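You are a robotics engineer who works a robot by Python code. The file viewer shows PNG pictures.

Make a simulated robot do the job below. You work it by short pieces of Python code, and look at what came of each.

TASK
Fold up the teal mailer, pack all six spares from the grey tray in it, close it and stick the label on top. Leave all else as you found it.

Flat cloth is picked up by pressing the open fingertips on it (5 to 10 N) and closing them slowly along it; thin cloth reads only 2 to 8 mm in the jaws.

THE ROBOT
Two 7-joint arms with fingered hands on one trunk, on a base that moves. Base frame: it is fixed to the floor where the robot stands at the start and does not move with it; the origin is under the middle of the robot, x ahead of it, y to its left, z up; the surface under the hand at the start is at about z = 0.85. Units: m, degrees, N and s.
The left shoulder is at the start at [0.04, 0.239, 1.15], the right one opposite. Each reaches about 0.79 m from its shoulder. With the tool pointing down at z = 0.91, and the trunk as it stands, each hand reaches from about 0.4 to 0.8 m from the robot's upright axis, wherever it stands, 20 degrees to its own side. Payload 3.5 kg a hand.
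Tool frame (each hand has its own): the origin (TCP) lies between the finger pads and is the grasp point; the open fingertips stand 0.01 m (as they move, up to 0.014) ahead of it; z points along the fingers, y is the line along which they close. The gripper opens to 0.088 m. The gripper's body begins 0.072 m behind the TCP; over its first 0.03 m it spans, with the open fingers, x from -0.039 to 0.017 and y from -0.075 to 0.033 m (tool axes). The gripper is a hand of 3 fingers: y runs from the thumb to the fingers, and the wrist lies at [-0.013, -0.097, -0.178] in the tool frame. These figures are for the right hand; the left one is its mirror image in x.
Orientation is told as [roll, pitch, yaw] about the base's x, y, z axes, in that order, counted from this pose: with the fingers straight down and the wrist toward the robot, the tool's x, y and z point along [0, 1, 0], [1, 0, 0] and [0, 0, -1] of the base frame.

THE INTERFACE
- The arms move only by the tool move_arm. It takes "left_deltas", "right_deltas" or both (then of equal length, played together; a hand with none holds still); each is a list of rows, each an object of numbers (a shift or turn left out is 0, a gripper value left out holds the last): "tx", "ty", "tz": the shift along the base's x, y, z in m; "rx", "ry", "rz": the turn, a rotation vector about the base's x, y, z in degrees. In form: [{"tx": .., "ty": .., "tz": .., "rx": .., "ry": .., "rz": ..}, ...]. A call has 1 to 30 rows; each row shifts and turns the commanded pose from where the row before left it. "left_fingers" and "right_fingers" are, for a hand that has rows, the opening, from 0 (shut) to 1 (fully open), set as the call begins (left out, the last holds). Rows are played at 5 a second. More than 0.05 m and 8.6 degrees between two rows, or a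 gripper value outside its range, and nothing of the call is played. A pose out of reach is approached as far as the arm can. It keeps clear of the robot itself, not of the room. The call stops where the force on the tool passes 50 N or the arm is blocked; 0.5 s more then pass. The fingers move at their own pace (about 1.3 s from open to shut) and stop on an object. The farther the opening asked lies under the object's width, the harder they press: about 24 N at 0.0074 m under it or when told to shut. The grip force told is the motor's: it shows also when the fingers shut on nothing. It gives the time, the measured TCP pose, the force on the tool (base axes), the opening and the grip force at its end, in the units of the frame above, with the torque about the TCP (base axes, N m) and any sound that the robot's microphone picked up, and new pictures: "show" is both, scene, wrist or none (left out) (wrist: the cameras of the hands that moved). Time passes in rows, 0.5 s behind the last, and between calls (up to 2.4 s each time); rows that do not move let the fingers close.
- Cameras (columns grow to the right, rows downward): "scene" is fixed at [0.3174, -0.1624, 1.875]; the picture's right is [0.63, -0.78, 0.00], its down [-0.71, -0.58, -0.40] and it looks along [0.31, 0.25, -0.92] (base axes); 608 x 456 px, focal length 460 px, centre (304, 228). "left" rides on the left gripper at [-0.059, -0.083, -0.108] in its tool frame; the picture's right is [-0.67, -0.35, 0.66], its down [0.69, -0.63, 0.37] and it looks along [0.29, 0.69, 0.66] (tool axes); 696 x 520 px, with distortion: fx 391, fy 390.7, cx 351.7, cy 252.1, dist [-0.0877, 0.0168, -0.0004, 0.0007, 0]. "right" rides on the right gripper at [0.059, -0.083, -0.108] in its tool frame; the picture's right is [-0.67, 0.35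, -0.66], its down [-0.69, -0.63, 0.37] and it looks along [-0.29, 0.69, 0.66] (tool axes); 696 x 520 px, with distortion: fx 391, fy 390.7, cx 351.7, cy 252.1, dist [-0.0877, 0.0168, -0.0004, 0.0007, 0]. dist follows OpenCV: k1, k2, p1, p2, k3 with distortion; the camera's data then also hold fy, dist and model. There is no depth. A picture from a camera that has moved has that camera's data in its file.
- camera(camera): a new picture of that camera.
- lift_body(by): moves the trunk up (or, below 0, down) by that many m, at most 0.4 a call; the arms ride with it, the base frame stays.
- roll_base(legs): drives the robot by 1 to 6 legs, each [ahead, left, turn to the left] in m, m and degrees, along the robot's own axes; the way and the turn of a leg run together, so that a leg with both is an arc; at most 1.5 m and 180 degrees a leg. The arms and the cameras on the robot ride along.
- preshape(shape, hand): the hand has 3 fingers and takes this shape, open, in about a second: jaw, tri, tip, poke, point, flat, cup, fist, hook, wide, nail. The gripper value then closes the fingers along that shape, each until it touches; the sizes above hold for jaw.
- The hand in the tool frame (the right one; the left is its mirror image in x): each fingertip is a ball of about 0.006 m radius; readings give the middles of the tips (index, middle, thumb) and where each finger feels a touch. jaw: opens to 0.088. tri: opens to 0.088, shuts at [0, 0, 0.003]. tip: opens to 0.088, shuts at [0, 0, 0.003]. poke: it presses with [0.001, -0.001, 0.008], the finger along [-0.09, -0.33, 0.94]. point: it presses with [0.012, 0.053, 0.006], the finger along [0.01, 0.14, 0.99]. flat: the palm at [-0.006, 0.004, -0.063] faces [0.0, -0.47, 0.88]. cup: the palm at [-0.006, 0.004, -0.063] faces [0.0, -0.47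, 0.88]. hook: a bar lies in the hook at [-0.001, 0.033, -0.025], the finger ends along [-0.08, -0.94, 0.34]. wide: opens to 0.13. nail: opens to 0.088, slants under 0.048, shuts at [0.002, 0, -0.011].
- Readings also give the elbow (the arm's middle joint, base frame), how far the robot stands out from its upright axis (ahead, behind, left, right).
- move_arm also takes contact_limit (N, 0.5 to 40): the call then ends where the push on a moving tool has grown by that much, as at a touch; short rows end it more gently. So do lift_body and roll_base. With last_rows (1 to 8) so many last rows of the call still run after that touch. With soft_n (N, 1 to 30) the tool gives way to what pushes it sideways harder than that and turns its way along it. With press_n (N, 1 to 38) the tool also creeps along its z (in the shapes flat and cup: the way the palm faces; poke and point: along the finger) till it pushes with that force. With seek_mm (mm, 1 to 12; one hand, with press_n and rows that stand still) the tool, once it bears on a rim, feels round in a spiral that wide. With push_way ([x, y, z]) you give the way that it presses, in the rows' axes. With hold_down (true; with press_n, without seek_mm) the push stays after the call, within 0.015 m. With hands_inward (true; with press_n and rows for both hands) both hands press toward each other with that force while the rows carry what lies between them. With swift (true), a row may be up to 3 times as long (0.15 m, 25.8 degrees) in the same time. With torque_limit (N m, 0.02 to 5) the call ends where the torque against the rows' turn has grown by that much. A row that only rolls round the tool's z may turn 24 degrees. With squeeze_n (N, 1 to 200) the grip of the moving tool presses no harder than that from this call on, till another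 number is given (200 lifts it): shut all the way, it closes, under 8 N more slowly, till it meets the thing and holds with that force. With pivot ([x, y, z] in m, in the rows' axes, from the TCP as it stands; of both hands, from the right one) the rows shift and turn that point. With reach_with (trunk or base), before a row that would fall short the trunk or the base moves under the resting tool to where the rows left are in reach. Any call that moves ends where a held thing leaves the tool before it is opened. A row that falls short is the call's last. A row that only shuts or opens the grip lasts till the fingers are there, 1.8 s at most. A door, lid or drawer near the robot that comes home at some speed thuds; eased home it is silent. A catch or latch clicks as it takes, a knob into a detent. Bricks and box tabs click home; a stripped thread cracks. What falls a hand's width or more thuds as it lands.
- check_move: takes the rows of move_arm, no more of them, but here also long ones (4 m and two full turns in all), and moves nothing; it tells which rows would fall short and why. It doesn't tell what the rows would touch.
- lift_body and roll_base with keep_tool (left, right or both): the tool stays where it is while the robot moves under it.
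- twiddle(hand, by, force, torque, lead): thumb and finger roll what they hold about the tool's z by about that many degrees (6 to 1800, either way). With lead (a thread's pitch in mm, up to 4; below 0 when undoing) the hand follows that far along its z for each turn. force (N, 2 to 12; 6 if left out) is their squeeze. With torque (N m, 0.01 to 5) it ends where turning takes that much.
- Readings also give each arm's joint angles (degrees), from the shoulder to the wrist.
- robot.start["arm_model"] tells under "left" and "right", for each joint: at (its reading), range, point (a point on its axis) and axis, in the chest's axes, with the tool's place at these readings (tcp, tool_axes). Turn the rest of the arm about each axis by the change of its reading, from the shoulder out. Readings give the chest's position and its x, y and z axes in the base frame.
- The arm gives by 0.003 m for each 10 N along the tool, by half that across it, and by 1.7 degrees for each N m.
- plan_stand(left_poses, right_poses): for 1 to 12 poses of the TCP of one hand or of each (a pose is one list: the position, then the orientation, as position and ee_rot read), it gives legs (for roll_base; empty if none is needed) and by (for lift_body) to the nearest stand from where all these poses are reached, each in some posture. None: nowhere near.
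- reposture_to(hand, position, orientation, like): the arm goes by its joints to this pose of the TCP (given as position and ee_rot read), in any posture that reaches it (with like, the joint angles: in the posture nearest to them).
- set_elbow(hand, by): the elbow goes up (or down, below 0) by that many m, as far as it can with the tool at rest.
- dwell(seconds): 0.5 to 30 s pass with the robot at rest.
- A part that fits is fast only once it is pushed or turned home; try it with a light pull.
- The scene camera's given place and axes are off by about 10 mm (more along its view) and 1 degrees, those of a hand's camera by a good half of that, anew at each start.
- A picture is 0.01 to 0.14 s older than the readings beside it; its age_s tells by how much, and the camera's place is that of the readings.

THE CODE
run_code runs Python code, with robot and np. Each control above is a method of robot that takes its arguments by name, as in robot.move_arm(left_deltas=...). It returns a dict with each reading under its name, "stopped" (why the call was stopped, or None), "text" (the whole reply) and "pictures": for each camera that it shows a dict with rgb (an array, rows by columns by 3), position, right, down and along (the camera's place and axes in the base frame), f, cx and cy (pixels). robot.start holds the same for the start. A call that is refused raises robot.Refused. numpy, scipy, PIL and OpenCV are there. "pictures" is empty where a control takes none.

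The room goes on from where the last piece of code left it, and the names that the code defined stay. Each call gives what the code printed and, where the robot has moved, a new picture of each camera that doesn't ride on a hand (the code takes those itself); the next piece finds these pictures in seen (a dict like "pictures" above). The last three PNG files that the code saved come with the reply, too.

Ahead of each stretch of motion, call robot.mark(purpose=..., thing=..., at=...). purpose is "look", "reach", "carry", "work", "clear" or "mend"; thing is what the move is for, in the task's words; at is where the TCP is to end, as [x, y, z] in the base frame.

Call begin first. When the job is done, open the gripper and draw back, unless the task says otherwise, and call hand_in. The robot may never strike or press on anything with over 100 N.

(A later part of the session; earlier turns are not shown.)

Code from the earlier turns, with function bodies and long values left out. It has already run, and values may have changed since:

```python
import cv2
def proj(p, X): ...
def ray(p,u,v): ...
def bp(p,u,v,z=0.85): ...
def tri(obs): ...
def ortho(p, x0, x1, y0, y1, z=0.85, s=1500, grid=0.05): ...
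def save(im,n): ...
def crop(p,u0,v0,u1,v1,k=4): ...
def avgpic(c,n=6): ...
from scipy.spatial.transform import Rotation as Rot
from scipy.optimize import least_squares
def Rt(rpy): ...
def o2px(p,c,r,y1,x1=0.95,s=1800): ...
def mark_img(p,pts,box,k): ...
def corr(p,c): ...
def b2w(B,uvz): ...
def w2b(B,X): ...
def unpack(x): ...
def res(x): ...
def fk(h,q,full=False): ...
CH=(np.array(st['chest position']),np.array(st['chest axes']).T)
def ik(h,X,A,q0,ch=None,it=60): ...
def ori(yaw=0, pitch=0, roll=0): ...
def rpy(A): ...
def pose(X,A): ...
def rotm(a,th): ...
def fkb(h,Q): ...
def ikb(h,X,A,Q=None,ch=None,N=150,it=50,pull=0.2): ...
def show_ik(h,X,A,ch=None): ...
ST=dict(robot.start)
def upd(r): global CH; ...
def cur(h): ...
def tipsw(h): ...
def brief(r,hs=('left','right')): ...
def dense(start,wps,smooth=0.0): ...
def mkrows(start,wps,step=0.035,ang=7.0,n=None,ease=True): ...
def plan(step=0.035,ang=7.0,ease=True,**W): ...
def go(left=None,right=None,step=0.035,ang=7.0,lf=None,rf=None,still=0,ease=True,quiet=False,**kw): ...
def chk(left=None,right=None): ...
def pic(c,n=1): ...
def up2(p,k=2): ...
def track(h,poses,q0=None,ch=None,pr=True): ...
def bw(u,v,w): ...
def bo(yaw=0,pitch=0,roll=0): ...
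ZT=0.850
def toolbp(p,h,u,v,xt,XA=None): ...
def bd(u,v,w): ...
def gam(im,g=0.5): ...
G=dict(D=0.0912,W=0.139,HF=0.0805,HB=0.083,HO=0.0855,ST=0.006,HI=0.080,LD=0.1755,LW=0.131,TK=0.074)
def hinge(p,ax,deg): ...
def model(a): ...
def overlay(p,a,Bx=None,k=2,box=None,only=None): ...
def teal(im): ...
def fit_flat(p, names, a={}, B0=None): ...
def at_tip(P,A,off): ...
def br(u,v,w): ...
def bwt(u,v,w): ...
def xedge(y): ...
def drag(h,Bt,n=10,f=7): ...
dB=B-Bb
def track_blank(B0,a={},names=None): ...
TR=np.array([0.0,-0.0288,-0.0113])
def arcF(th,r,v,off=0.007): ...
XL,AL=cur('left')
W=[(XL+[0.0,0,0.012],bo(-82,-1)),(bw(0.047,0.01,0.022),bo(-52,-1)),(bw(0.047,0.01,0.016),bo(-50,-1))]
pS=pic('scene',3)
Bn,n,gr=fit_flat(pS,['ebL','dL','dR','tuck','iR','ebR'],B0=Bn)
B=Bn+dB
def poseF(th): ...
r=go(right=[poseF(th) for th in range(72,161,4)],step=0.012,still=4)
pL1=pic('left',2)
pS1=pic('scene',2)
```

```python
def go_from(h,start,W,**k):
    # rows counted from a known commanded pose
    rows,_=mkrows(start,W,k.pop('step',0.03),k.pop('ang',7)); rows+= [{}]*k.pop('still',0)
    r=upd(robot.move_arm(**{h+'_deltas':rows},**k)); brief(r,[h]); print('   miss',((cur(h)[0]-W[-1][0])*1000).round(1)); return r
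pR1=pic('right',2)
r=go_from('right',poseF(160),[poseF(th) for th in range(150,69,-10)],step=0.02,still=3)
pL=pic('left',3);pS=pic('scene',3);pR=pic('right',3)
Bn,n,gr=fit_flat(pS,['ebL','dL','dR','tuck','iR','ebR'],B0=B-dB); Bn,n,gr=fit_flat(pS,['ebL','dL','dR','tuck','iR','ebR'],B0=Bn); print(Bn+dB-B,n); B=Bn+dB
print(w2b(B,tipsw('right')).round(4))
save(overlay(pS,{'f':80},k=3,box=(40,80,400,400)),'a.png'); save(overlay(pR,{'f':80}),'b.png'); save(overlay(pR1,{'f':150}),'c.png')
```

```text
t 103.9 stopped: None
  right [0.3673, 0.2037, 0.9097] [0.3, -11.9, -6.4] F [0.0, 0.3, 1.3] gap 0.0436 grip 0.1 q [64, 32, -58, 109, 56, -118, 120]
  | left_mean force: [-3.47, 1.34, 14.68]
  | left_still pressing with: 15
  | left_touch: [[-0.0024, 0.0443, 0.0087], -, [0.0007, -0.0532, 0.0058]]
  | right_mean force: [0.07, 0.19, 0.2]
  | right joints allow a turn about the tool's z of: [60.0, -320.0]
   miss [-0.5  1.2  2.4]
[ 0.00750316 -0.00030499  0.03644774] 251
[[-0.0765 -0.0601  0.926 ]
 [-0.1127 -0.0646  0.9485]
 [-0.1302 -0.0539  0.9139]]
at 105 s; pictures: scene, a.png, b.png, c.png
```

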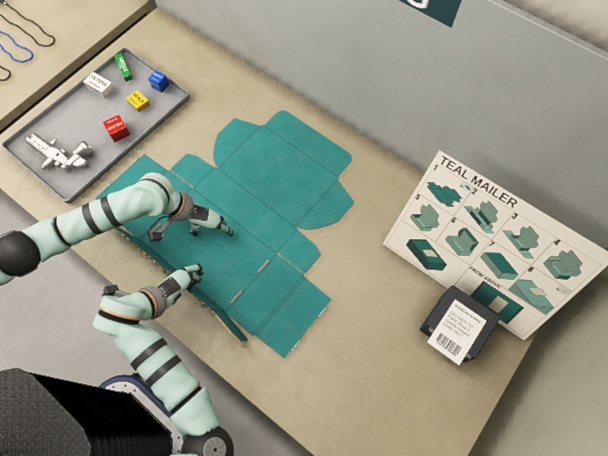

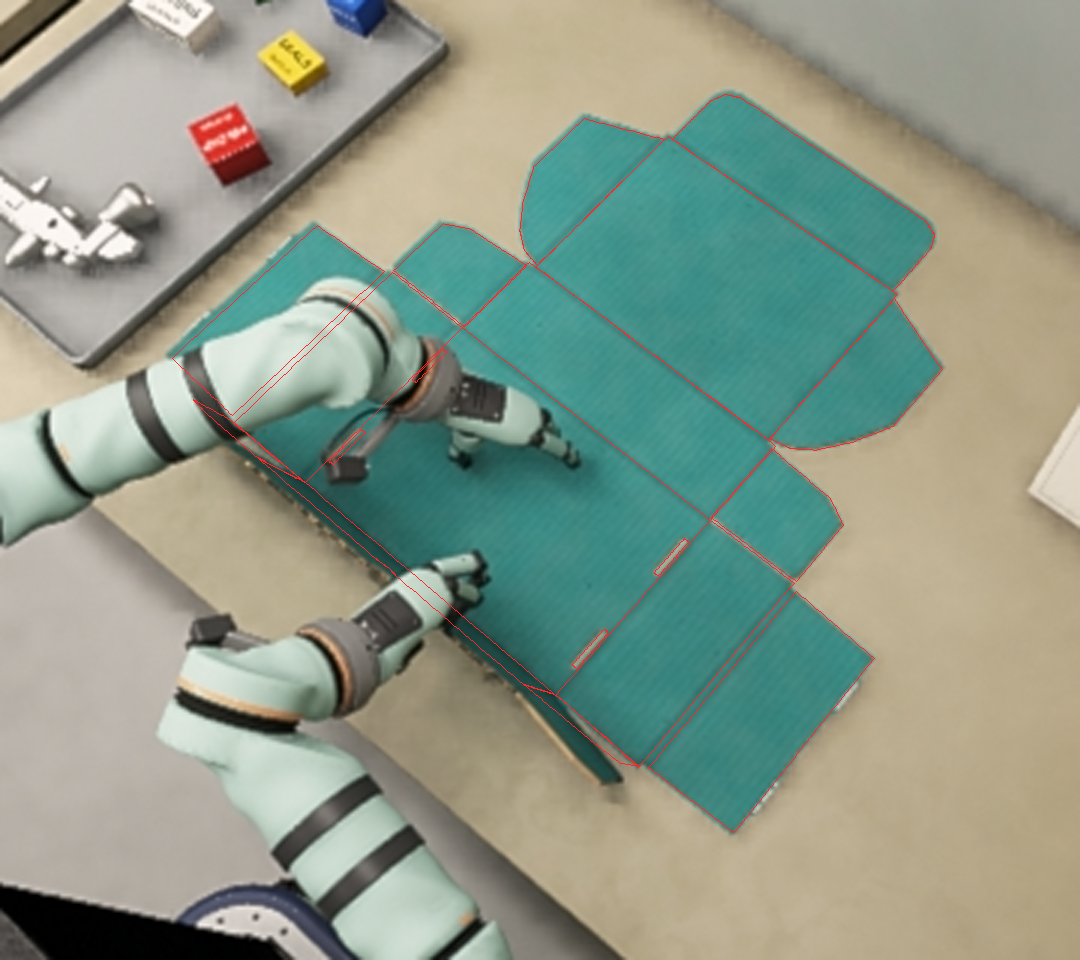

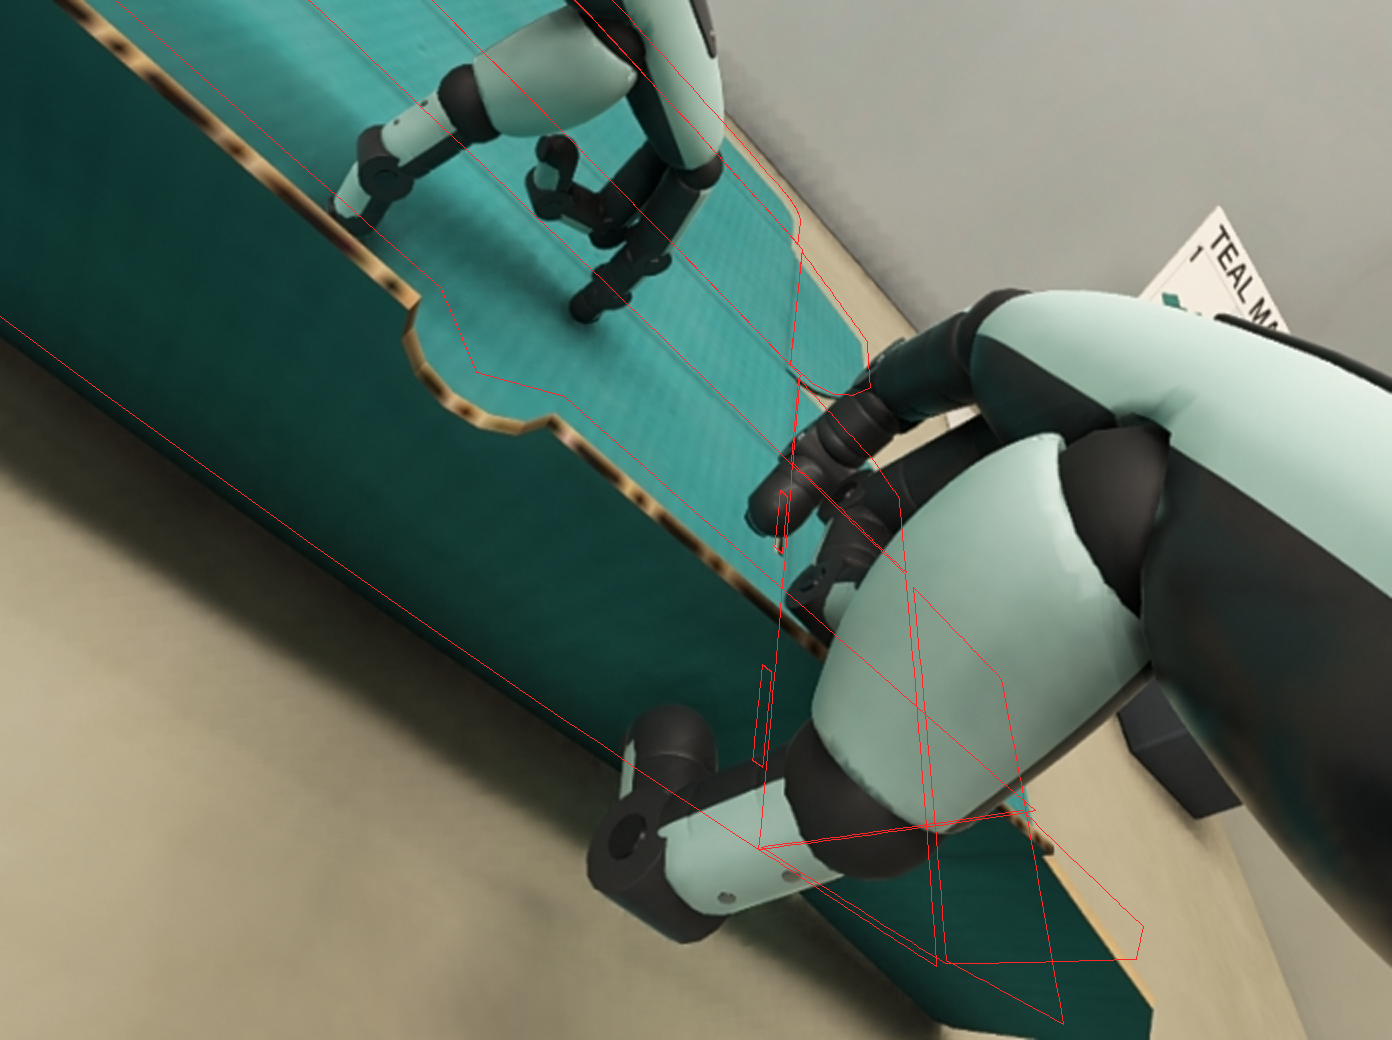

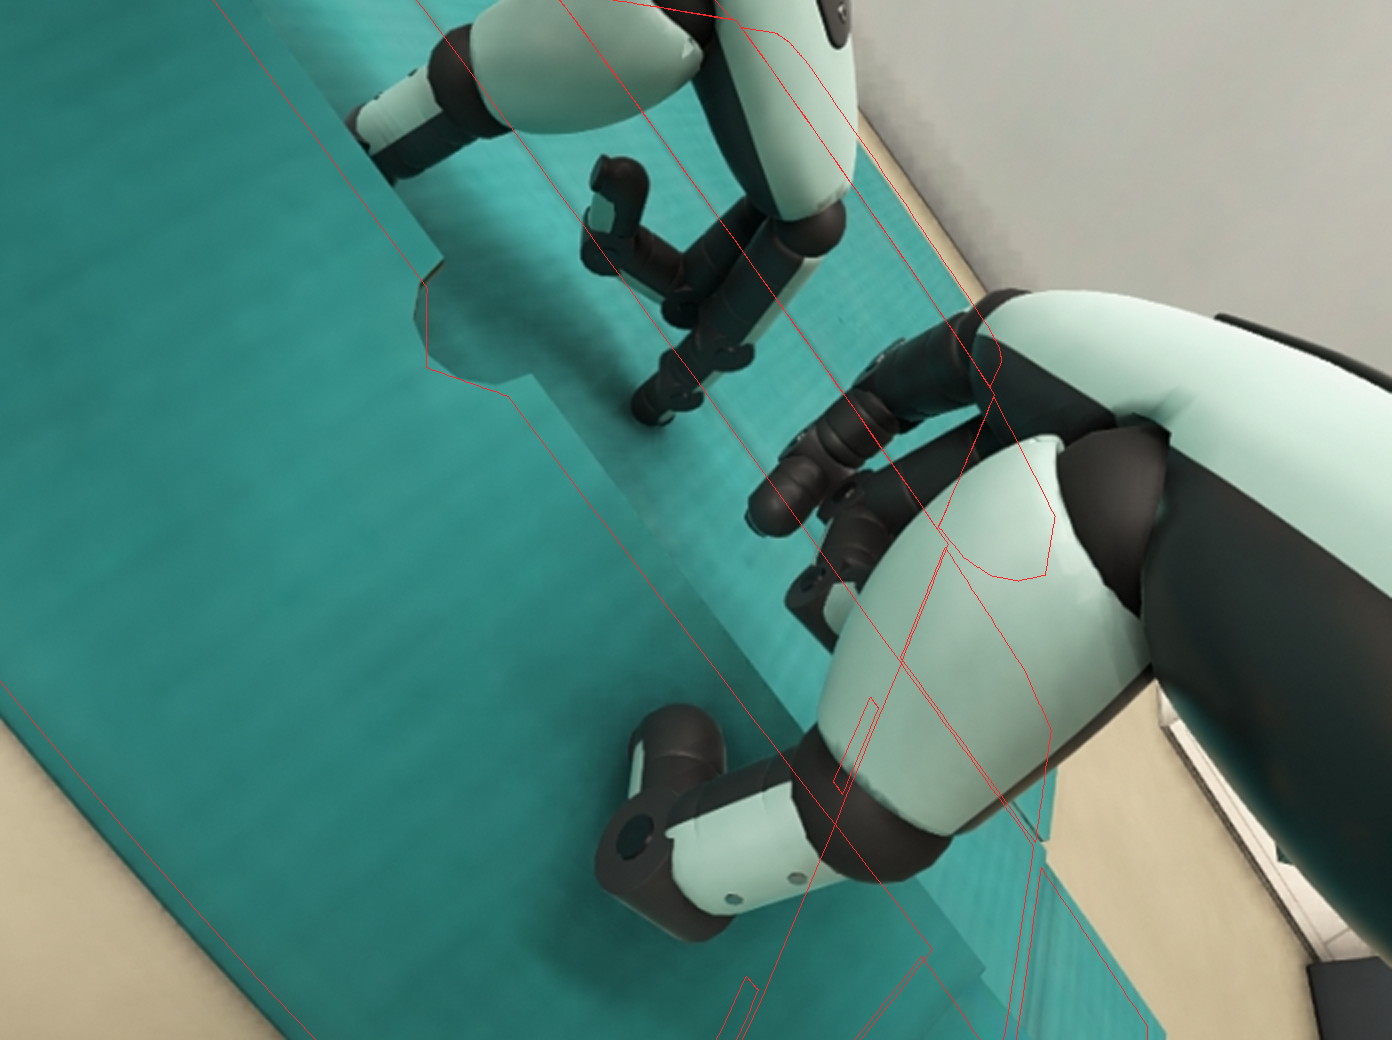

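```python
def handcaps(h,shape='jaw',gap=0.088):
    s=1 if h=='right' else -1; f=np.clip(gap/0.088,0,1.5); C=[]
    hy=gap/2+0.006
    if shape=='nail' and gap<0.06:
        it=np.array([0,hy,-0.011]); idip=it+[0,0.0095,-0.008]; ipip=idip+[0,0.011,-0.014]
        tt=np.array([0,-hy,-0.011]); tip_=tt+[0,-0.017,-0.010]; tm=np.array([0,-0.042+0.25*(0.022-gap/2),-0.048])
    else:
        x0=0.005 if shape=='jaw' else 0.0
        it=np.array([x0,hy,0.002]); a=np.radians(np.interp(f,[0,1],[-25,5])); idip=it-0.013*np.array([0,np.sin(a),np.cos(a)]); a2=np.radians(np.interp(f,[0,1],[-30,5])); ipip=idip-0.018*np.array([0,np.sin(a2),np.cos(a2)])
        tt=np.array([0,-hy,0.002]); a=np.radians(np.interp(f,[0,1],[25,-22])); tip_=tt-0.019*np.array([0,np.sin(a),np.cos(a)]); tm=np.array([0,np.interp(f,[0,1],[-0.022,-0.037]),-0.043])
    im=np.array([0.010,0.030,-0.060]); mm=np.array([-0.010,0.027,-0.066])
    C+=[('itip',it,idip,0.006),('idx',idip,ipip,0.007),('idx',ipip,im,0.008),('ttip',tt,tip_,0.0065),('thm',tip_,tm,0.0085),('thm',tm,[-0.002,-0.018,-0.078],0.014)]
    if shape=='jaw':
        mt=np.array([-0.009,hy,0.003]); md=mt+[-0.001,0.008,-0.011]; mp=np.array([-0.012,np.interp(f,[0,1],[0.034,0.058]),-0.03])
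        C+=[('mtip',mt,md,0.006),('mid',md,mp,0.007),('mid',mp,mm,0.008)]
    else:
        C+=[('mid',[-0.008,-0.003,-0.039],[-0.009,0.0,-0.025],0.0065),('mid',[-0.009,0.0,-0.025],[-0.01,0.02,-0.02],0.007),('mid',[-0.01,0.02,-0.02],mm,0.008)]
    C+=[('palm',im+[-0.004,-0.008,-0.008],[0.0,-0.04,-0.108],0.015),('palm',mm+[0,-0.008,-0.006],[-0.022,-0.04,-0.108],0.015),
        ('flange',[-0.013,-0.062,-0.131],[-0.013,-0.07,-0.142],0.036),('wrist',[-0.013,-0.097,-0.178],[-0.013,-0.097,-0.178],0.052),
        ('cam',[0.062,-0.091,-0.116],[0.062,-0.091,-0.116],0.019),('cam',[0.06,-0.091,-0.12],[0.02,-0.07,-0.135],0.007)]
    return [(n,np.array(a,float)*[s,1,1],np.array(b,float)*[s,1,1],r) for n,a,b,r in C]
def handpts(h,XA,shape,gap):
    X,A=XA; N=[];Pp=[];Rr=[]
    for n,a,b,r in handcaps(h,shape,gap):
        k=max(1,int(np.linalg.norm(b-a)/0.005))
        for t in np.linspace(0,1,k+1): N.append(n);Pp.append(X+A@(a+(b-a)*t));Rr.append(r)
    return np.array(N),np.array(Pp),np.array(Rr)
def polydist(Q,pts):
    n=np.cross(Q[1]-Q[0],Q[-1]-Q[0]); n/=np.linalg.norm(n); e1=(Q[1]-Q[0])/np.linalg.norm(Q[1]-Q[0]); e2=np.cross(n,e1)
    q2=np.c_[(Q-Q[0])@e1,(Q-Q[0])@e2].astype(np.float32)*1000; d=(pts-Q[0]); dn=d@n
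    out=np.array([max(0,-cv2.pointPolygonTest(q2,(float(x),float(y)),True)) for x,y in zip(d@e1*1000,d@e2*1000)])/1000
    return np.hypot(out,dn)
def clear(h,XA,shape,gap,a,Bx=None,lim=0.008,other=None,M=None):
    Bx=B if Bx is None else Bx
    N,Pp,Rr=handpts(h,XA,shape,gap); out={}
    for n,Q in (M or {k:b2w(Bx,v) for k,v in model(a).items()}).items():
        if n.startswith('slot'): continue
        d=polydist(Q,Pp)-Rr
        for nn in set(N[d<lim]): out[f'{nn}/{n}']=round(float(d[N==nn].min())*1000)
    d=np.where(Pp[:,0]>xedge(Pp[:,1]),Pp[:,2]-ZT,np.hypot(xedge(Pp[:,1])-Pp[:,0],np.maximum(0,Pp[:,2]-ZT)))-Rr
    for nn in set(N[d<lim]): out[f'{nn}/table']=round(float(d[N==nn].min())*1000)
    if other:
        N2,P2,R2=handpts(*other); D=np.linalg.norm(Pp[:,None]-P2[None],axis=2)-Rr[:,None]-R2[None]; i,j=np.unravel_index(D.argmin(),D.shape)
        if D[i,j]<0.025: out[f'{N[i]}/other {N2[j]}']=round(float(D[i,j])*1000)
    return out
def drawhand(im,p,h,XA,shape,gap,k=2,box=(0,0)):
    N,Pp,Rr=handpts(h,XA,shape,gap); z=(Pp-p['position'])@p['along']
    for q,r,zz in zip((proj(p,Pp)+.5-box[:2])*k,Rr,z):
        if zz>0.03 and abs(q).max()<5000: cv2.circle(im,(int(q[0]),int(q[1])),int(r/zz*p['f']*k),(255,200,0),1)
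    return im
im=up2(pR); drawhand(im,pR,'left',cur('left'),'tip',0.075); save(im,'a.png')
im=crop(pS,80,160,260,330,6).copy(); drawhand(im,pS,'left',cur('left'),'tip',0.075,6,(80,160)); drawhand(im,pS,'right',cur('right'),'nail',0.044,6,(80,160)); save(im,'b.png')
print(B[:2],np.degrees(B[2]))
```

```text
[0.46831033 0.26171545] -0.10175038467826752
at 105 s; pictures: a.png, b.png
```

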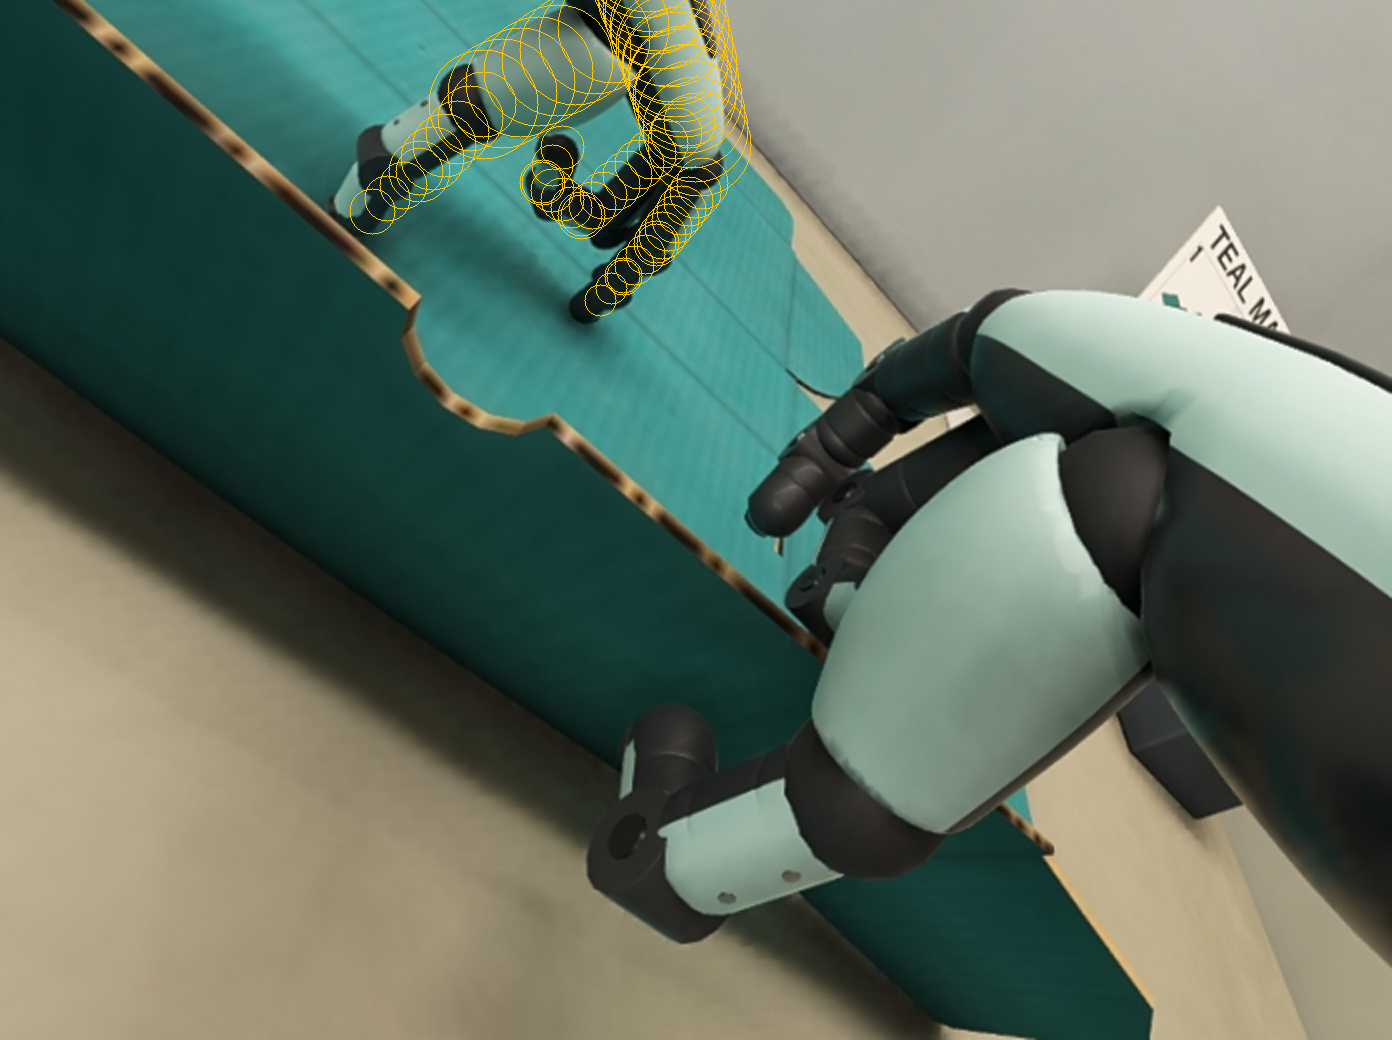

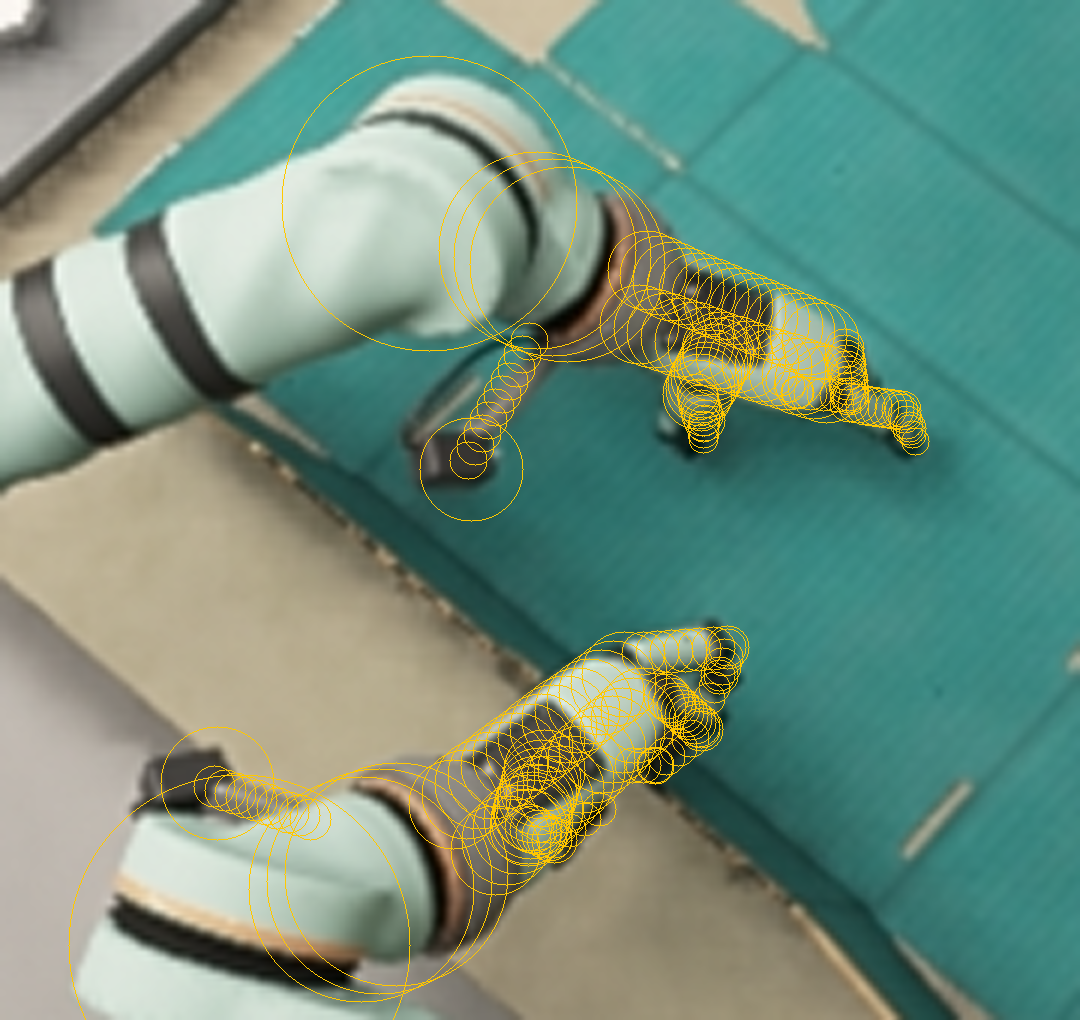

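```python
_hc=handcaps
def handcaps(h,shape='jaw',gap=0.088):
    s=1 if h=='right' else -1
    return [c for c in _hc(h,shape,gap) if c[0]!='cam']+[('cam',np.array([0.064*s,-0.096,-0.12]),np.array([0.064*s,-0.096,-0.12]),0.021),('cam',np.array([0.06*s,-0.091,-0.12]),np.array([0.02*s,-0.07,-0.135]),0.007)]
def bR(Bx): return Rot.from_euler('z',Bx[2]).as_matrix()
def lidpose(Bx,th,r,v,kap,dl,gap=0.05,off=0.0075,side=1):
    t=np.radians(th);a=np.array([np.cos(t),0,np.sin(t)]);n=np.array([-np.sin(t),0,np.cos(t)]);k=np.radians(kap);d=np.radians(dl)
    hd=np.array([0,-side,0])*np.cos(k)+a*np.sin(k); z=hd*np.cos(d)-n*np.sin(d); y=-n*np.cos(d)-hd*np.sin(d)
    A=bR(Bx)@np.stack([np.cross(y,z),y,z],1)
    Pt=b2w(Bx,np.array([G['D'],side*v,ZT+0.001])+a*r-n*off)
    return at_tip(Pt,A,np.array([0.002*side,gap/2+0.006,0.002]))
Bt=np.array([0.320,0.255,np.radians(1.2)])
def lidpath(Bx,ths): return [lidpose(Bx,th,np.interp(th,[0,60,125],[0.155,0.15,0.135]),np.interp(th,[0,40],[0.145,0.135]),np.interp(th,[0,30,90,125],[35,25,-10,-30]),np.interp(th,[0,15,50],[22,18,0])) for th in ths]
pre=lidpose(Bt,0,0.15,0.225,35,22,off=-0.009)
hold=(b2w(Bt,[0.012,0.03,ZT+0.008]),ori(35+1.2,-1))
mid=(b2w(Bt,[0.20,0.22,ZT+0.13]),Rot.from_rotvec(0.5*Rot.from_matrix(pre[1]@cur('left')[1].T).as_rotvec()).as_matrix()@cur('left')[1])
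print(rpy(pre[1]),np.degrees(Rot.from_matrix(pre[1]@cur('left')[1].T).magnitude()))
W=[cur('left'),mid,pre]+lidpath(Bt,[6,20,40,60,80,100,115,125])
track('left',W)
for th,w in zip([6,20,40,60,80,100,115,125],W[3:]): print(th,clear('left',w,'jaw',0.05,{'f':73,'b':th},Bt,other=('right',hold,'tip',0.06)),clear('right',hold,'tip',0.06,{'f':73,'b':th},Bt))
print(clear('left',pre,'jaw',0.05,{'f':73},Bt))
track('right',[cur('right'),(b2w(Bt,[-0.11,-0.025,ZT+0.13]),ori(5,-5)),hold])
```

```text
[  0.   68.  126.2] 179.04136462149566
   [0.502 0.271 0.861] [ 71  13 -28  42  77 -71 -10] err 0.0 mar 36 elb [0.19 0.47 1.04]
   [0.515 0.479 0.98 ] [ 68  37 -15  51  94 -97  76] err 0.0 mar 49 elb [0.18 0.6  1.07]
   [0.564 0.478 0.889] [ 72  29 -17  26  88 -86 146] err 0.0 mar 24 elb [0.19 0.55 1.07]
   [0.566 0.397 0.89 ] [ 66  24 -18  41  81 -79 152] err 0.0 mar 20 elb [0.18 0.54 1.03]
   [0.549 0.395 0.927] [ 54  26 -12  63  78 -72 144] err 0.0 mar 28 elb [0.14 0.57 0.98]
   [0.511 0.394 0.968] [ 44  27  -6  74  90 -61 111] err 0.0 mar 50 elb [0.11 0.59 0.95]
   [0.464 0.395 0.994] [ 39  27  -1  81 101 -64  83] err 0.0 mar 50 elb [0.08 0.6  0.93]
   [0.411 0.394 1.   ] [ 31  26   2  95 100 -64  66] err 0.0 mar 49 elb [0.05 0.61 0.91]
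   [0.36  0.392 0.988] [ 21  23   4 108  94 -61  46] err 0.0 mar 36 elb [-0.    0.6   0.88]
   [0.328 0.391 0.968] [ 13  18   5 116  90 -56  26] err 0.0 mar 28 elb [-0.05  0.58  0.86]
   [0.31  0.391 0.95 ] [  7  14   5 118  90 -52   8] err 0.0 mar 26 elb [-0.08  0.56  0.85]
6 {'mtip/lid': 5, 'idx/dL': -7, 'itip/dL': -1, 'mtip/dL': 2, 'mid/dL': -8, 'idx/table': 5, 'itip/table': 4, 'mtip/table': -2, 'mid/table': -6} {'itip/base': -1, 'ttip/base': -3, 'itip/table': 1, 'ttip/table': -1}
20 {'mtip/lid': 4, 'itip/dL': 0, 'mid/dL': -7, 'mtip/dL': 2, 'idx/dL': -8, 'palm/dL': 7} {'itip/base': -1, 'ttip/base': -3, 'itip/table': 1, 'ttip/table': -1}
40 {'itip/lid': 4, 'mtip/lid': 2, 'itip/dL': 2, 'mid/dL': -4, 'mtip/dL': 2, 'idx/dL': -6, 'palm/dL': -3} {'itip/base': -1, 'ttip/base': -3, 'itip/table': 1, 'ttip/table': -1}
60 {'itip/lid': 3, 'mtip/lid': 2, 'itip/dL': 2, 'mid/dL': 1, 'mtip/dL': 2, 'idx/dL': -1, 'palm/dL': -9} {'itip/base': -1, 'ttip/base': -3, 'itip/table': 1, 'ttip/table': -1}
80 {'itip/lid': 2, 'mtip/lid': 2, 'itip/dL': 2, 'mid/dL': -1, 'mtip/dL': 2, 'idx/dL': -1, 'palm/dL': -13} {'itip/base': -1, 'ttip/base': -3, 'itip/table': 1, 'ttip/table': -1}
100 {'itip/lid': 2, 'mtip/lid': 3, 'itip/dL': 1, 'mid/dL': -4, 'mtip/dL': 1, 'idx/dL': -2, 'palm/dL': -13} {'itip/base': -1, 'ttip/base': -3, 'itip/table': 1, 'ttip/table': -1}
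115 {'itip/lid': 1, 'mtip/lid': 3, 'itip/dL': 1, 'mid/dL': -5, 'mtip/dL': 1, 'idx/dL': -2, 'palm/dL': -13} {'itip/base': -1, 'ttip/base': -3, 'palm/lid': 5, 'itip/table': 1, 'ttip/table': -1}
125 {'idx/lid': 8, 'itip/lid': 1, 'mtip/lid': 4, 'itip/dL': 1, 'mid/dL': -5, 'mtip/dL': 1, 'idx/dL': -2, 'palm/dL': -13} {'itip/base': -1, 'ttip/base': -3, 'idx/back': 5, 'mid/back': -3, 'palm/back': 1, 'mid/lid': -7, 'flange/lid': -13, 'idx/lid': 4, 'palm/lid': -12, 'wrist/lid': -31, 'wrist/tuck': -23, 'itip/table': 1, 'ttip/table': -1}
{'idx/table': 6, 'itip/table': 4, 'mtip/table': 0, 'mid/table': -1}
   [0.367 0.204 0.91 ] [  63   31  -58  109   55 -118  119] err 0.0 mar 35 elb [ 0.17 -0.07  1.01]
   [0.211 0.228 0.98 ] [  89   38  -72  137   96 -133  155] err 0.0 mar 7 elb [ 0.2  -0.06  1.15]
   [0.331 0.285 0.858] [ 68  30 -66 100  61 -77  70] err 0.0 mar 44 elb [ 0.18 -0.06  1.03]
at 105 s; pictures: none, as the robot has not moved
```

```python
res_=[]
for yaw in (0,15,30,45,60,75,90):
  for roll in (0,10,20,30):
    for gap in (0.04,0.06,0.088):
      for u in (-0.03,-0.015,0.0):
        A=ori(yaw,-1)@Rot.from_euler('y',roll,degrees=True).as_matrix()
        XA=(np.array([u,0.02,ZT+0.008]),A); N,Pp,Rr=handpts('right',XA,'tip',gap)
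        if (Pp[N=='wrist'][0,0])>u+0.02: continue
        # steepest lid angle and front wall clearance
        du=G['D']-Pp[:,0];dw=Pp[:,2]-ZT; rr=np.hypot(du,dw); th=180-np.degrees(np.arctan2(dw,du)+np.arcsin(np.clip(Rr/rr,0,1)))
        fc=(polydist(model({'f':73})['front'],Pp)-Rr).min()
        res_.append((round(th.min(),1),yaw,roll,gap,u,round(fc*1000),N[th.argmin()]))
for u in (-0.03,-0.015,0.0):
    for x in sorted([x for x in res_ if x[5]>2 and x[4]==u],reverse=True)[:6]: print(x)
```

```text
(np.float64(134.0), 0, 30, 0.088, -0.03, 5, np.str_('wrist'))
(np.float64(134.0), 0, 30, 0.06, -0.03, 5, np.str_('wrist'))
(np.float64(134.0), 0, 30, 0.04, -0.03, 5, np.str_('wrist'))
(np.float64(131.8), 0, 20, 0.088, -0.03, 5, np.str_('wrist'))
(np.float64(131.8), 0, 20, 0.06, -0.03, 15, np.str_('wrist'))
(np.float64(131.8), 0, 20, 0.04, -0.03, 15, np.str_('wrist'))
(np.float64(131.5), 0, 30, 0.088, -0.015, 14, np.str_('wrist'))
(np.float64(131.5), 0, 30, 0.06, -0.015, 14, np.str_('wrist'))
(np.float64(131.5), 0, 30, 0.04, -0.015, 14, np.str_('wrist'))
(np.float64(129.4), 0, 20, 0.088, -0.015, 20, np.str_('wrist'))
(np.float64(129.4), 0, 20, 0.06, -0.015, 23, np.str_('wrist'))
(np.float64(129.4), 0, 20, 0.04, -0.015, 23, np.str_('wrist'))
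(np.float64(126.3), 0, 30, 0.088, 0.0, 25, np.str_('palm'))
(np.float64(126.3), 0, 30, 0.06, 0.0, 25, np.str_('palm'))
(np.float64(126.3), 0, 30, 0.04, 0.0, 25, np.str_('palm'))
(np.float64(125.0), 0, 20, 0.088, 0.0, 33, np.str_('palm'))
(np.float64(125.0), 0, 20, 0.06, 0.0, 33, np.str_('palm'))
(np.float64(125.0), 0, 20, 0.04, 0.0, 33, np.str_('palm'))
at 105 s; pictures: none, as the robot has not moved
```

```python
def lidpose(Bx,th,r,v,kap,dl,off=0.0065,side=1,tip=(0,0.0487,0.0024)):
    t=np.radians(th);a=np.array([np.cos(t),0,np.sin(t)]);n=np.array([-np.sin(t),0,np.cos(t)]);k=np.radians(kap);d=np.radians(dl)
    hd=np.array([0,-side,0])*np.cos(k)+a*np.sin(k); z=hd*np.cos(d)-n*np.sin(d); y=-n*np.cos(d)-hd*np.sin(d)
    A=bR(Bx)@np.stack([np.cross(y,z),y,z],1)
    return at_tip(b2w(Bx,np.array([G['D'],side*v,ZT+0.001])+a*r-n*off),A,np.array(tip))
def lidpath(Bx,ths): return [lidpose(Bx,th,np.interp(th,[0,40,125],[0.135,0.125,0.118]),np.interp(th,[0,40],[0.152,0.142]),np.interp(th,[0,30,90,125],[30,25,8,0]),np.interp(th,[0,10,55],[20,15,-15])) for th in ths]
def lifted(Bx,hgt,sag=6):
    a={'f':75,'b':sag}; M=model(a); far=M['tuck'][3].copy(); far[1]=0
    def rot(al): 
        R=Rot.from_euler('y',al).as_matrix(); return {k:(v-far)@R.T+[far[0],0,ZT+0.0015] for k,v in M.items()}
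    from scipy.optimize import brentq
    al=brentq(lambda x:rot(x)['base'][0][2]-ZT-hgt,0,0.8); M2=rot(al); du=-G['D']-M2['base'][0][0]
    return {k:b2w(Bx,v+[du,0,0]) for k,v in M2.items()},np.degrees(al)
ML,al=lifted(Bt,0.085); print(al,ML['dL'].round(3))
holdR=(b2w(Bt,[0.0,0.03,ZT+0.008]),bR(Bt)@ori(0,-1)@Rot.from_euler('y',20,degrees=True).as_matrix()); print(rpy(holdR[1]))
pre=lidpose(Bt,0,0.135,0.215,30,20,off=-0.008); ins=lidpose(Bt,0,0.135,0.155,30,20,off=-0.008)
print('pre',clear('left',pre,'tip',0.088,{},M=ML),'ins',clear('left',ins,'tip',0.088,{},M=ML))
ths=[8,20,40,60,80,100,112,122]; W=lidpath(Bt,ths)
track('left',[cur('left'),(b2w(Bt,[0.17,0.2,ZT+0.14]),ori(30,30)),pre,ins]+W)
for th,w in zip(ths,W): print(th,clear('left',w,'tip',0.088,{'f':73,'b':th},Bt,other=('right',holdR,'tip',0.088),lim=0.004),clear('right',holdR,'tip',0.088,{'f':73,'b':th},Bt) if th>110 else '')
track('right',[cur('right'),(b2w(Bt,[-0.11,-0.025,ZT+0.145]),ori(8,-5)),holdR]); print(rpy(pre[1]))
```

```text
13.219815908790844 [[0.488 0.39  0.883]
 [0.491 0.409 0.882]
 [0.503 0.426 0.881]
 [0.525 0.444 0.878]
 [0.559 0.464 0.873]
 [0.625 0.465 0.865]
 [0.655 0.393 0.861]]
[20.  -1.   1.2]
pre {'idx/table': 6, 'itip/table': 2} ins {'idx/dL': -6, 'itip/dL': 7, 'idx/table': 6, 'itip/table': 2}
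   [0.502 0.271 0.861] [ 71  13 -28  42  77 -71 -10] err 0.0 mar 36 elb [0.19 0.47 1.04]
   [0.486 0.459 0.99 ] [  84   29  -28   39   90 -127   90] err 0.0 mar 37 elb [0.21 0.53 1.13]
   [0.549 0.462 0.906] [ 170   72  -10    2   95 -134 -166] err 0.888 mar 0 elb [-0.07  0.66  1.42]
   [0.55  0.402 0.906] [ 170   82   42    2  147 -160 -172] err 1.126 mar 0 elb [-0.08  0.71  1.37]
   [0.539 0.4   0.911] [ 108  -23 -147    2  -25  105  -87] err 0.508 mar 0 elb [0.12 0.27 1.12]
   [0.518 0.402 0.936] [  38   -2 -108   66 -152  155 -137] err 0.91 mar 9 elb [0.03 0.44 0.88]
   [0.475 0.406 0.962] [  38   14   14   77 -127   75 -121] err 0.0 mar 37 elb [0.08 0.54 0.91]
   [0.433 0.414 0.974] [  36   19   10   72 -101   78 -157] err 0.0 mar 15 elb [0.07 0.57 0.91]
   [0.389 0.413 0.975] [  31   22    6   78  -91   77 -172] err 0.021 mar 0 elb [0.04 0.59 0.9 ]
   [0.348 0.412 0.961] [  26   21    8   82  -90   82 -172] err 0.104 mar 0 elb [0.02 0.59 0.89]
   [0.327 0.412 0.946] [  24   19    9   82  -90   85 -172] err 0.161 mar 0 elb [0.01 0.58 0.88]
   [0.311 0.412 0.93 ] [  23   18    9   80  -90   88 -172] err 0.212 mar 0 elb [0.   0.58 0.88]
8 {'idx/dL': -6, 'itip/dL': -3} 
20 {'idx/dL': -7, 'itip/dL': -1} 
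40 {'idx/dL': -2, 'itip/dL': 2} 
60 {'idx/dL': 3, 'itip/dL': 2} 
80 {'idx/dL': 3, 'itip/dL': 2} 
100 {'idx/dL': 3, 'itip/dL': 2} 
112 {'idx/dL': 2, 'itip/dL': 2} {'itip/base': -1, 'ttip/base': -3, 'itip/table': 1, 'ttip/table': -1}
122 {'idx/dL': 2, 'itip/dL': 2, 'wrist/table': -10} {'itip/base': -1, 'ttip/base': -3, 'palm/lid': 6, 'itip/table': 1, 'ttip/table': -1}
   [0.367 0.204 0.91 ] [  63   31  -58  109   55 -118  119] err 0.0 mar 35 elb [ 0.17 -0.07  1.01]
   [0.211 0.228 0.995] [  88   39  -68  138   97 -132  150] err 0.0 mar 6 elb [ 0.2  -0.07  1.15]
   [0.319 0.285 0.858] [ 58  29 -61 107  50 -90 114] err 0.0 mar 37 elb [ 0.15 -0.07  0.99]
[1.27222187e-14 7.00000000e+01 1.21200000e+02]
at 105 s; pictures: none, as the robot has not moved
```

```python
def ch_after(dx,dy,dth):
    x,y,th=ST['robot x, y, heading']; R=Rot.from_euler('z',dth,degrees=True).as_matrix(); o=np.array([x,y,0])
    return (o+[dx,dy,0]+R@(CH[0]-o),R@CH[1])
def track(h,poses,q0=None,ch=None,pr=True):
    q=np.array([q0 if q0 is not None else ST[h+'_joint angles']],float); prev=None; out=[]
    c=ch or CH; sh=c[0]+c[1]@np.array([0.0246,0.237*(1 if h=='left' else -1),0.0])
    for X,A in poses:
        X=np.array(X,float); sub=[(X,A)] if prev is None else mkrows(prev,[(X,A)],0.04,15,ease=False)[1]; worst=0;mm=999
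        for Xs,As in sub:
            q2,e,m,el=ikb(h,Xs,As,q,ch=ch,it=14 if prev else 30,pull=0.08); worst=max(worst,e[0]); mm=min(mm,m[0])
            if e[0]<0.1: q=q2
        prev=(X,A); wr=X+A@np.array([0.013*(1 if h=='left' else -1),-0.097,-0.178]); out.append(worst)
        if pr: print('  ',np.round(X,3),q[0].round().astype(int),'err',round(worst,3),'mar',round(mm),'elb',el[0].round(2),'d',np.linalg.norm(wr-sh).round(3))
    return q[0]
def lidpath(Bx,ths): return [lidpose(Bx,th,np.interp(th,[0,40,125],[0.135,0.125,0.118]),np.interp(th,[0,40],[0.152,0.142]),np.interp(th,[0,30,90,125],[30,25,5,-12]),np.interp(th,[0,10,55,122],[20,15,-15,-20])) for th in ths]
W=lidpath(Bt,ths)
for th,w in zip(ths,W): print(th,clear('left',w,'tip',0.088,{'f':73,'b':th},Bt,other=('right',holdR,'tip',0.088),lim=0.006))
ch=ch_after(0.0,0.0,-14)
track('left',[cur('left'),(b2w(Bt,[0.17,0.2,ZT+0.14]),ori(30,30)),pre,ins]+W,ch=ch)
track('right',[cur('right'),(b2w(Bt,[-0.11,-0.025,ZT+0.145]),ori(8,-5)),holdR],ch=ch)
```

```text
8 {'idx/dL': -6, 'itip/dL': -3, 'itip/table': 6}
20 {'idx/dL': -7, 'itip/dL': -1}
40 {'idx/dL': -2, 'itip/dL': 2}
60 {'idx/dL': 3, 'itip/dL': 2, 'mid/dL': 4}
80 {'idx/dL': 4, 'itip/dL': 2, 'mid/dL': 4}
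100 {'idx/dL': 4, 'itip/dL': 2, 'mid/dL': 3}
112 {'idx/dL': 4, 'itip/dL': 2, 'mid/dL': 2}
122 {'idx/dL': 4, 'itip/dL': 2, 'palm/dL': 5, 'mid/dL': 1}
   [0.502 0.271 0.861] [ 54  33 -24  70  78 -77   5] err 0.0 mar 56 elb [0.21 0.52 0.99] d 0.542
   [0.486 0.459 0.99 ] [  69   58  -35   67  113 -130  107] err 0.0 mar 34 elb [0.23 0.59 1.12] d 0.554
   [0.549 0.462 0.906] [ 50  61 -32  64 114 -78 158] err 0.0 mar 14 elb [0.19 0.64 1.06] d 0.553
   [0.55  0.402 0.906] [ 55  59 -40  68 111 -73 165] err 0.0 mar 7 elb [0.21 0.62 1.07] d 0.547
   [0.539 0.4   0.911] [ 48  63 -38  78 104 -58 159] err 0.0 mar 13 elb [0.18 0.65 1.06] d 0.519
   [0.518 0.402 0.936] [ 36  66 -31  88 101 -39 144] err 0.0 mar 20 elb [0.14 0.68 1.05] d 0.484
   [0.475 0.406 0.962] [ 19  52  -7  90 121 -38  91] err 0.0 mar 43 elb [0.09 0.67 0.97] d 0.471
   [0.433 0.414 0.974] [ 18  36  11  84 136 -66  63] err 0.0 mar 28 elb [0.07 0.62 0.91] d 0.489
   [0.39  0.415 0.975] [ 16  29  20  89 136 -79  49] err 0.0 mar 28 elb [0.06 0.6  0.89] d 0.475
   [0.349 0.415 0.962] [ 13  24  26  95 135 -89  35] err 0.0 mar 28 elb [0.03 0.58 0.88] d 0.454
   [0.327 0.415 0.949] [ 10  21  28 100 133 -93  25] err 0.0 mar 31 elb [0.01 0.57 0.87] d 0.436
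   [0.311 0.415 0.934] [  8  17  31 104 131 -95  16] err 0.0 mar 33 elb [-0.    0.56  0.86] d 0.421
   [0.367 0.204 0.91 ] [  73   16  -64   93   51 -104  109] err 0.0 mar 39 elb [ 0.12 -0.06  1.03] d 0.468
   [0.211 0.228 0.995] [  82   22  -62  126   89 -132  131] err 0.0 mar 18 elb [ 0.14 -0.08  1.09] d 0.341
   [0.319 0.285 0.858] [ 64  13 -63  92  49 -82 101] err 0.0 mar 23 elb [ 0.1  -0.05  0.99] d 0.468
at 105 s; pictures: none, as the robot has not moved
```

```python
def fit_angles(obs,a0,keys,B0=None,fitB=False,wB=None):
    # obs: (picture, panel, vertex index, u, v)
    B0=np.array(B if B0 is None else B0)
    def f(x):
        a=dict(a0);a.update(zip(keys,x)); Bx=B0+(x[len(keys):]*[.001,.001,np.pi/180] if fitB else 0); M=model(a)
        r=np.concatenate([proj(p,b2w(Bx,M[n][i]))[0]-(u,v) for p,n,i,u,v in obs])
        return np.r_[r,x[len(keys):]*(wB or 0.05)] if fitB else r
    s=least_squares(f,np.r_[[a0.get(k,0) for k in keys],np.zeros(3 if fitB else 0)])
    print({k:round(v,1) for k,v in zip(keys,s.x)},s.x[len(keys):].round(1),'res',s.fun.round(1))
    a=dict(a0);a.update(zip(keys,s.x)); return a,B0+(s.x[len(keys):]*[.001,.001,np.pi/180] if fitB else 0)
ang,_=fit_angles([(pR,'front',2,555/2,420/2),(pR,'front',4,414/2,300/2)],{'f':74},['f'])
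robot.mark(purpose='reach',thing='teal mailer front wall (to lift the blank)',at=[float(v) for v in bw(-0.107,-0.026,0.052)])
r=upd(robot.roll_base(legs=[[0,0,-10]],keep_tool='both')); brief(r)
PSn,(Bn,n)=track_blank([B-dB],names=['ebL','dL','dR','tuck','iR','ebR']); print(Bn+dB-B,n); B=Bn+dB
NP=np.array([0,0,-0.011])
grip=at_tip(arcF(74,0.063,-0.026,off=0),bo(0,-12),NP)
XL,AL=cur('left')
pre=lidpose(Bt,0,0.135,0.217,24,20,off=-0.009)
hovL=(pre[0]+[-0.01,0,0.085],pre[1])
WL=[(XL+[0,0.01,0.04],AL),(b2w(Bt,[0.18,0.15,ZT+0.13]),ori(25,25)),hovL]
chk(left=WL,right=[grip])
r=go(left=WL,right=[grip],lf=1.0,rf=0.35,ang=8.2)
print(w2b(B,tipsw('right')).round(4))
pR=pic('right',2); pL=pic('left',2); save(overlay(pR,{'f':74}),'a.png'); save(overlay(pL,{'f':74}),'b.png')
```

```text
{'f': np.float64(76.5)} [] res [-3.  -1.7  3.5  3. ]
t 106.8 stopped: None
  left [0.5048, 0.2695, 0.8608] [0.0, -1.7, -52.6] F [-0.6, 2.5, 15.4] gap 0.0707 grip 0.1 q [58, 27, -25, 64, 76, -77, 3]
  right [0.3673, 0.2023, 0.9099] [0.3, -11.7, -6.9] F [0.3, -0.4, 0.4] gap 0.0436 grip 0.0 q [70, 20, -62, 98, 53, -110, 112]
  | left_still pressing with: 15
  | left_touch: [[-0.0032, 0.0437, 0.0089], -, [0.0001, -0.0526, 0.0064]]
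[-6.63878196e-07 -2.41345942e-05  4.70482403e-05] 251
every row is in reach
left fingertips at the last pose, as now bent (base frame): [[0.533, 0.47, 0.945], [0.515, 0.491, 0.999], [0.548, 0.449, 1.028]]
right fingertips at the last pose, as now bent (base frame): [[0.386, 0.236, 0.919], [0.35, 0.228, 0.94], [0.332, 0.237, 0.907]]
t 114.5 stopped: None
  left [0.5382, 0.4631, 0.9827] [0.8, 70.5, 115.7] F [0.7, 1.1, -0.4] gap 0.0821 grip 0.0 q [56, 52, -14, 64, 112, -105, 166]
  right [0.362, 0.2358, 0.9006] [0.0, -11.9, 0.1] F [1.2, 0.2, 0.8] gap 0.0299 grip 0.0 q [71, 18, -64, 98, 50, -104, 107]
  | right_touch: [-, [-0.0084, -0.006, -0.0314], -]
  | left joints allow a turn about the tool's z of: [100.0, -30.0]
  | right joints allow a turn about the tool's z of: [60.0, -160.0]
   miss left [ 0.5 -0.6 -8.9] 0.6
   miss right [ 0.  -0.1 -0.2] 0.2
[[-0.088  -0.0257  0.9152]
 [-0.118  -0.0343  0.9385]
 [-0.1297 -0.0253  0.9065]]
at 115 s; pictures: scene, a.png, b.png
```

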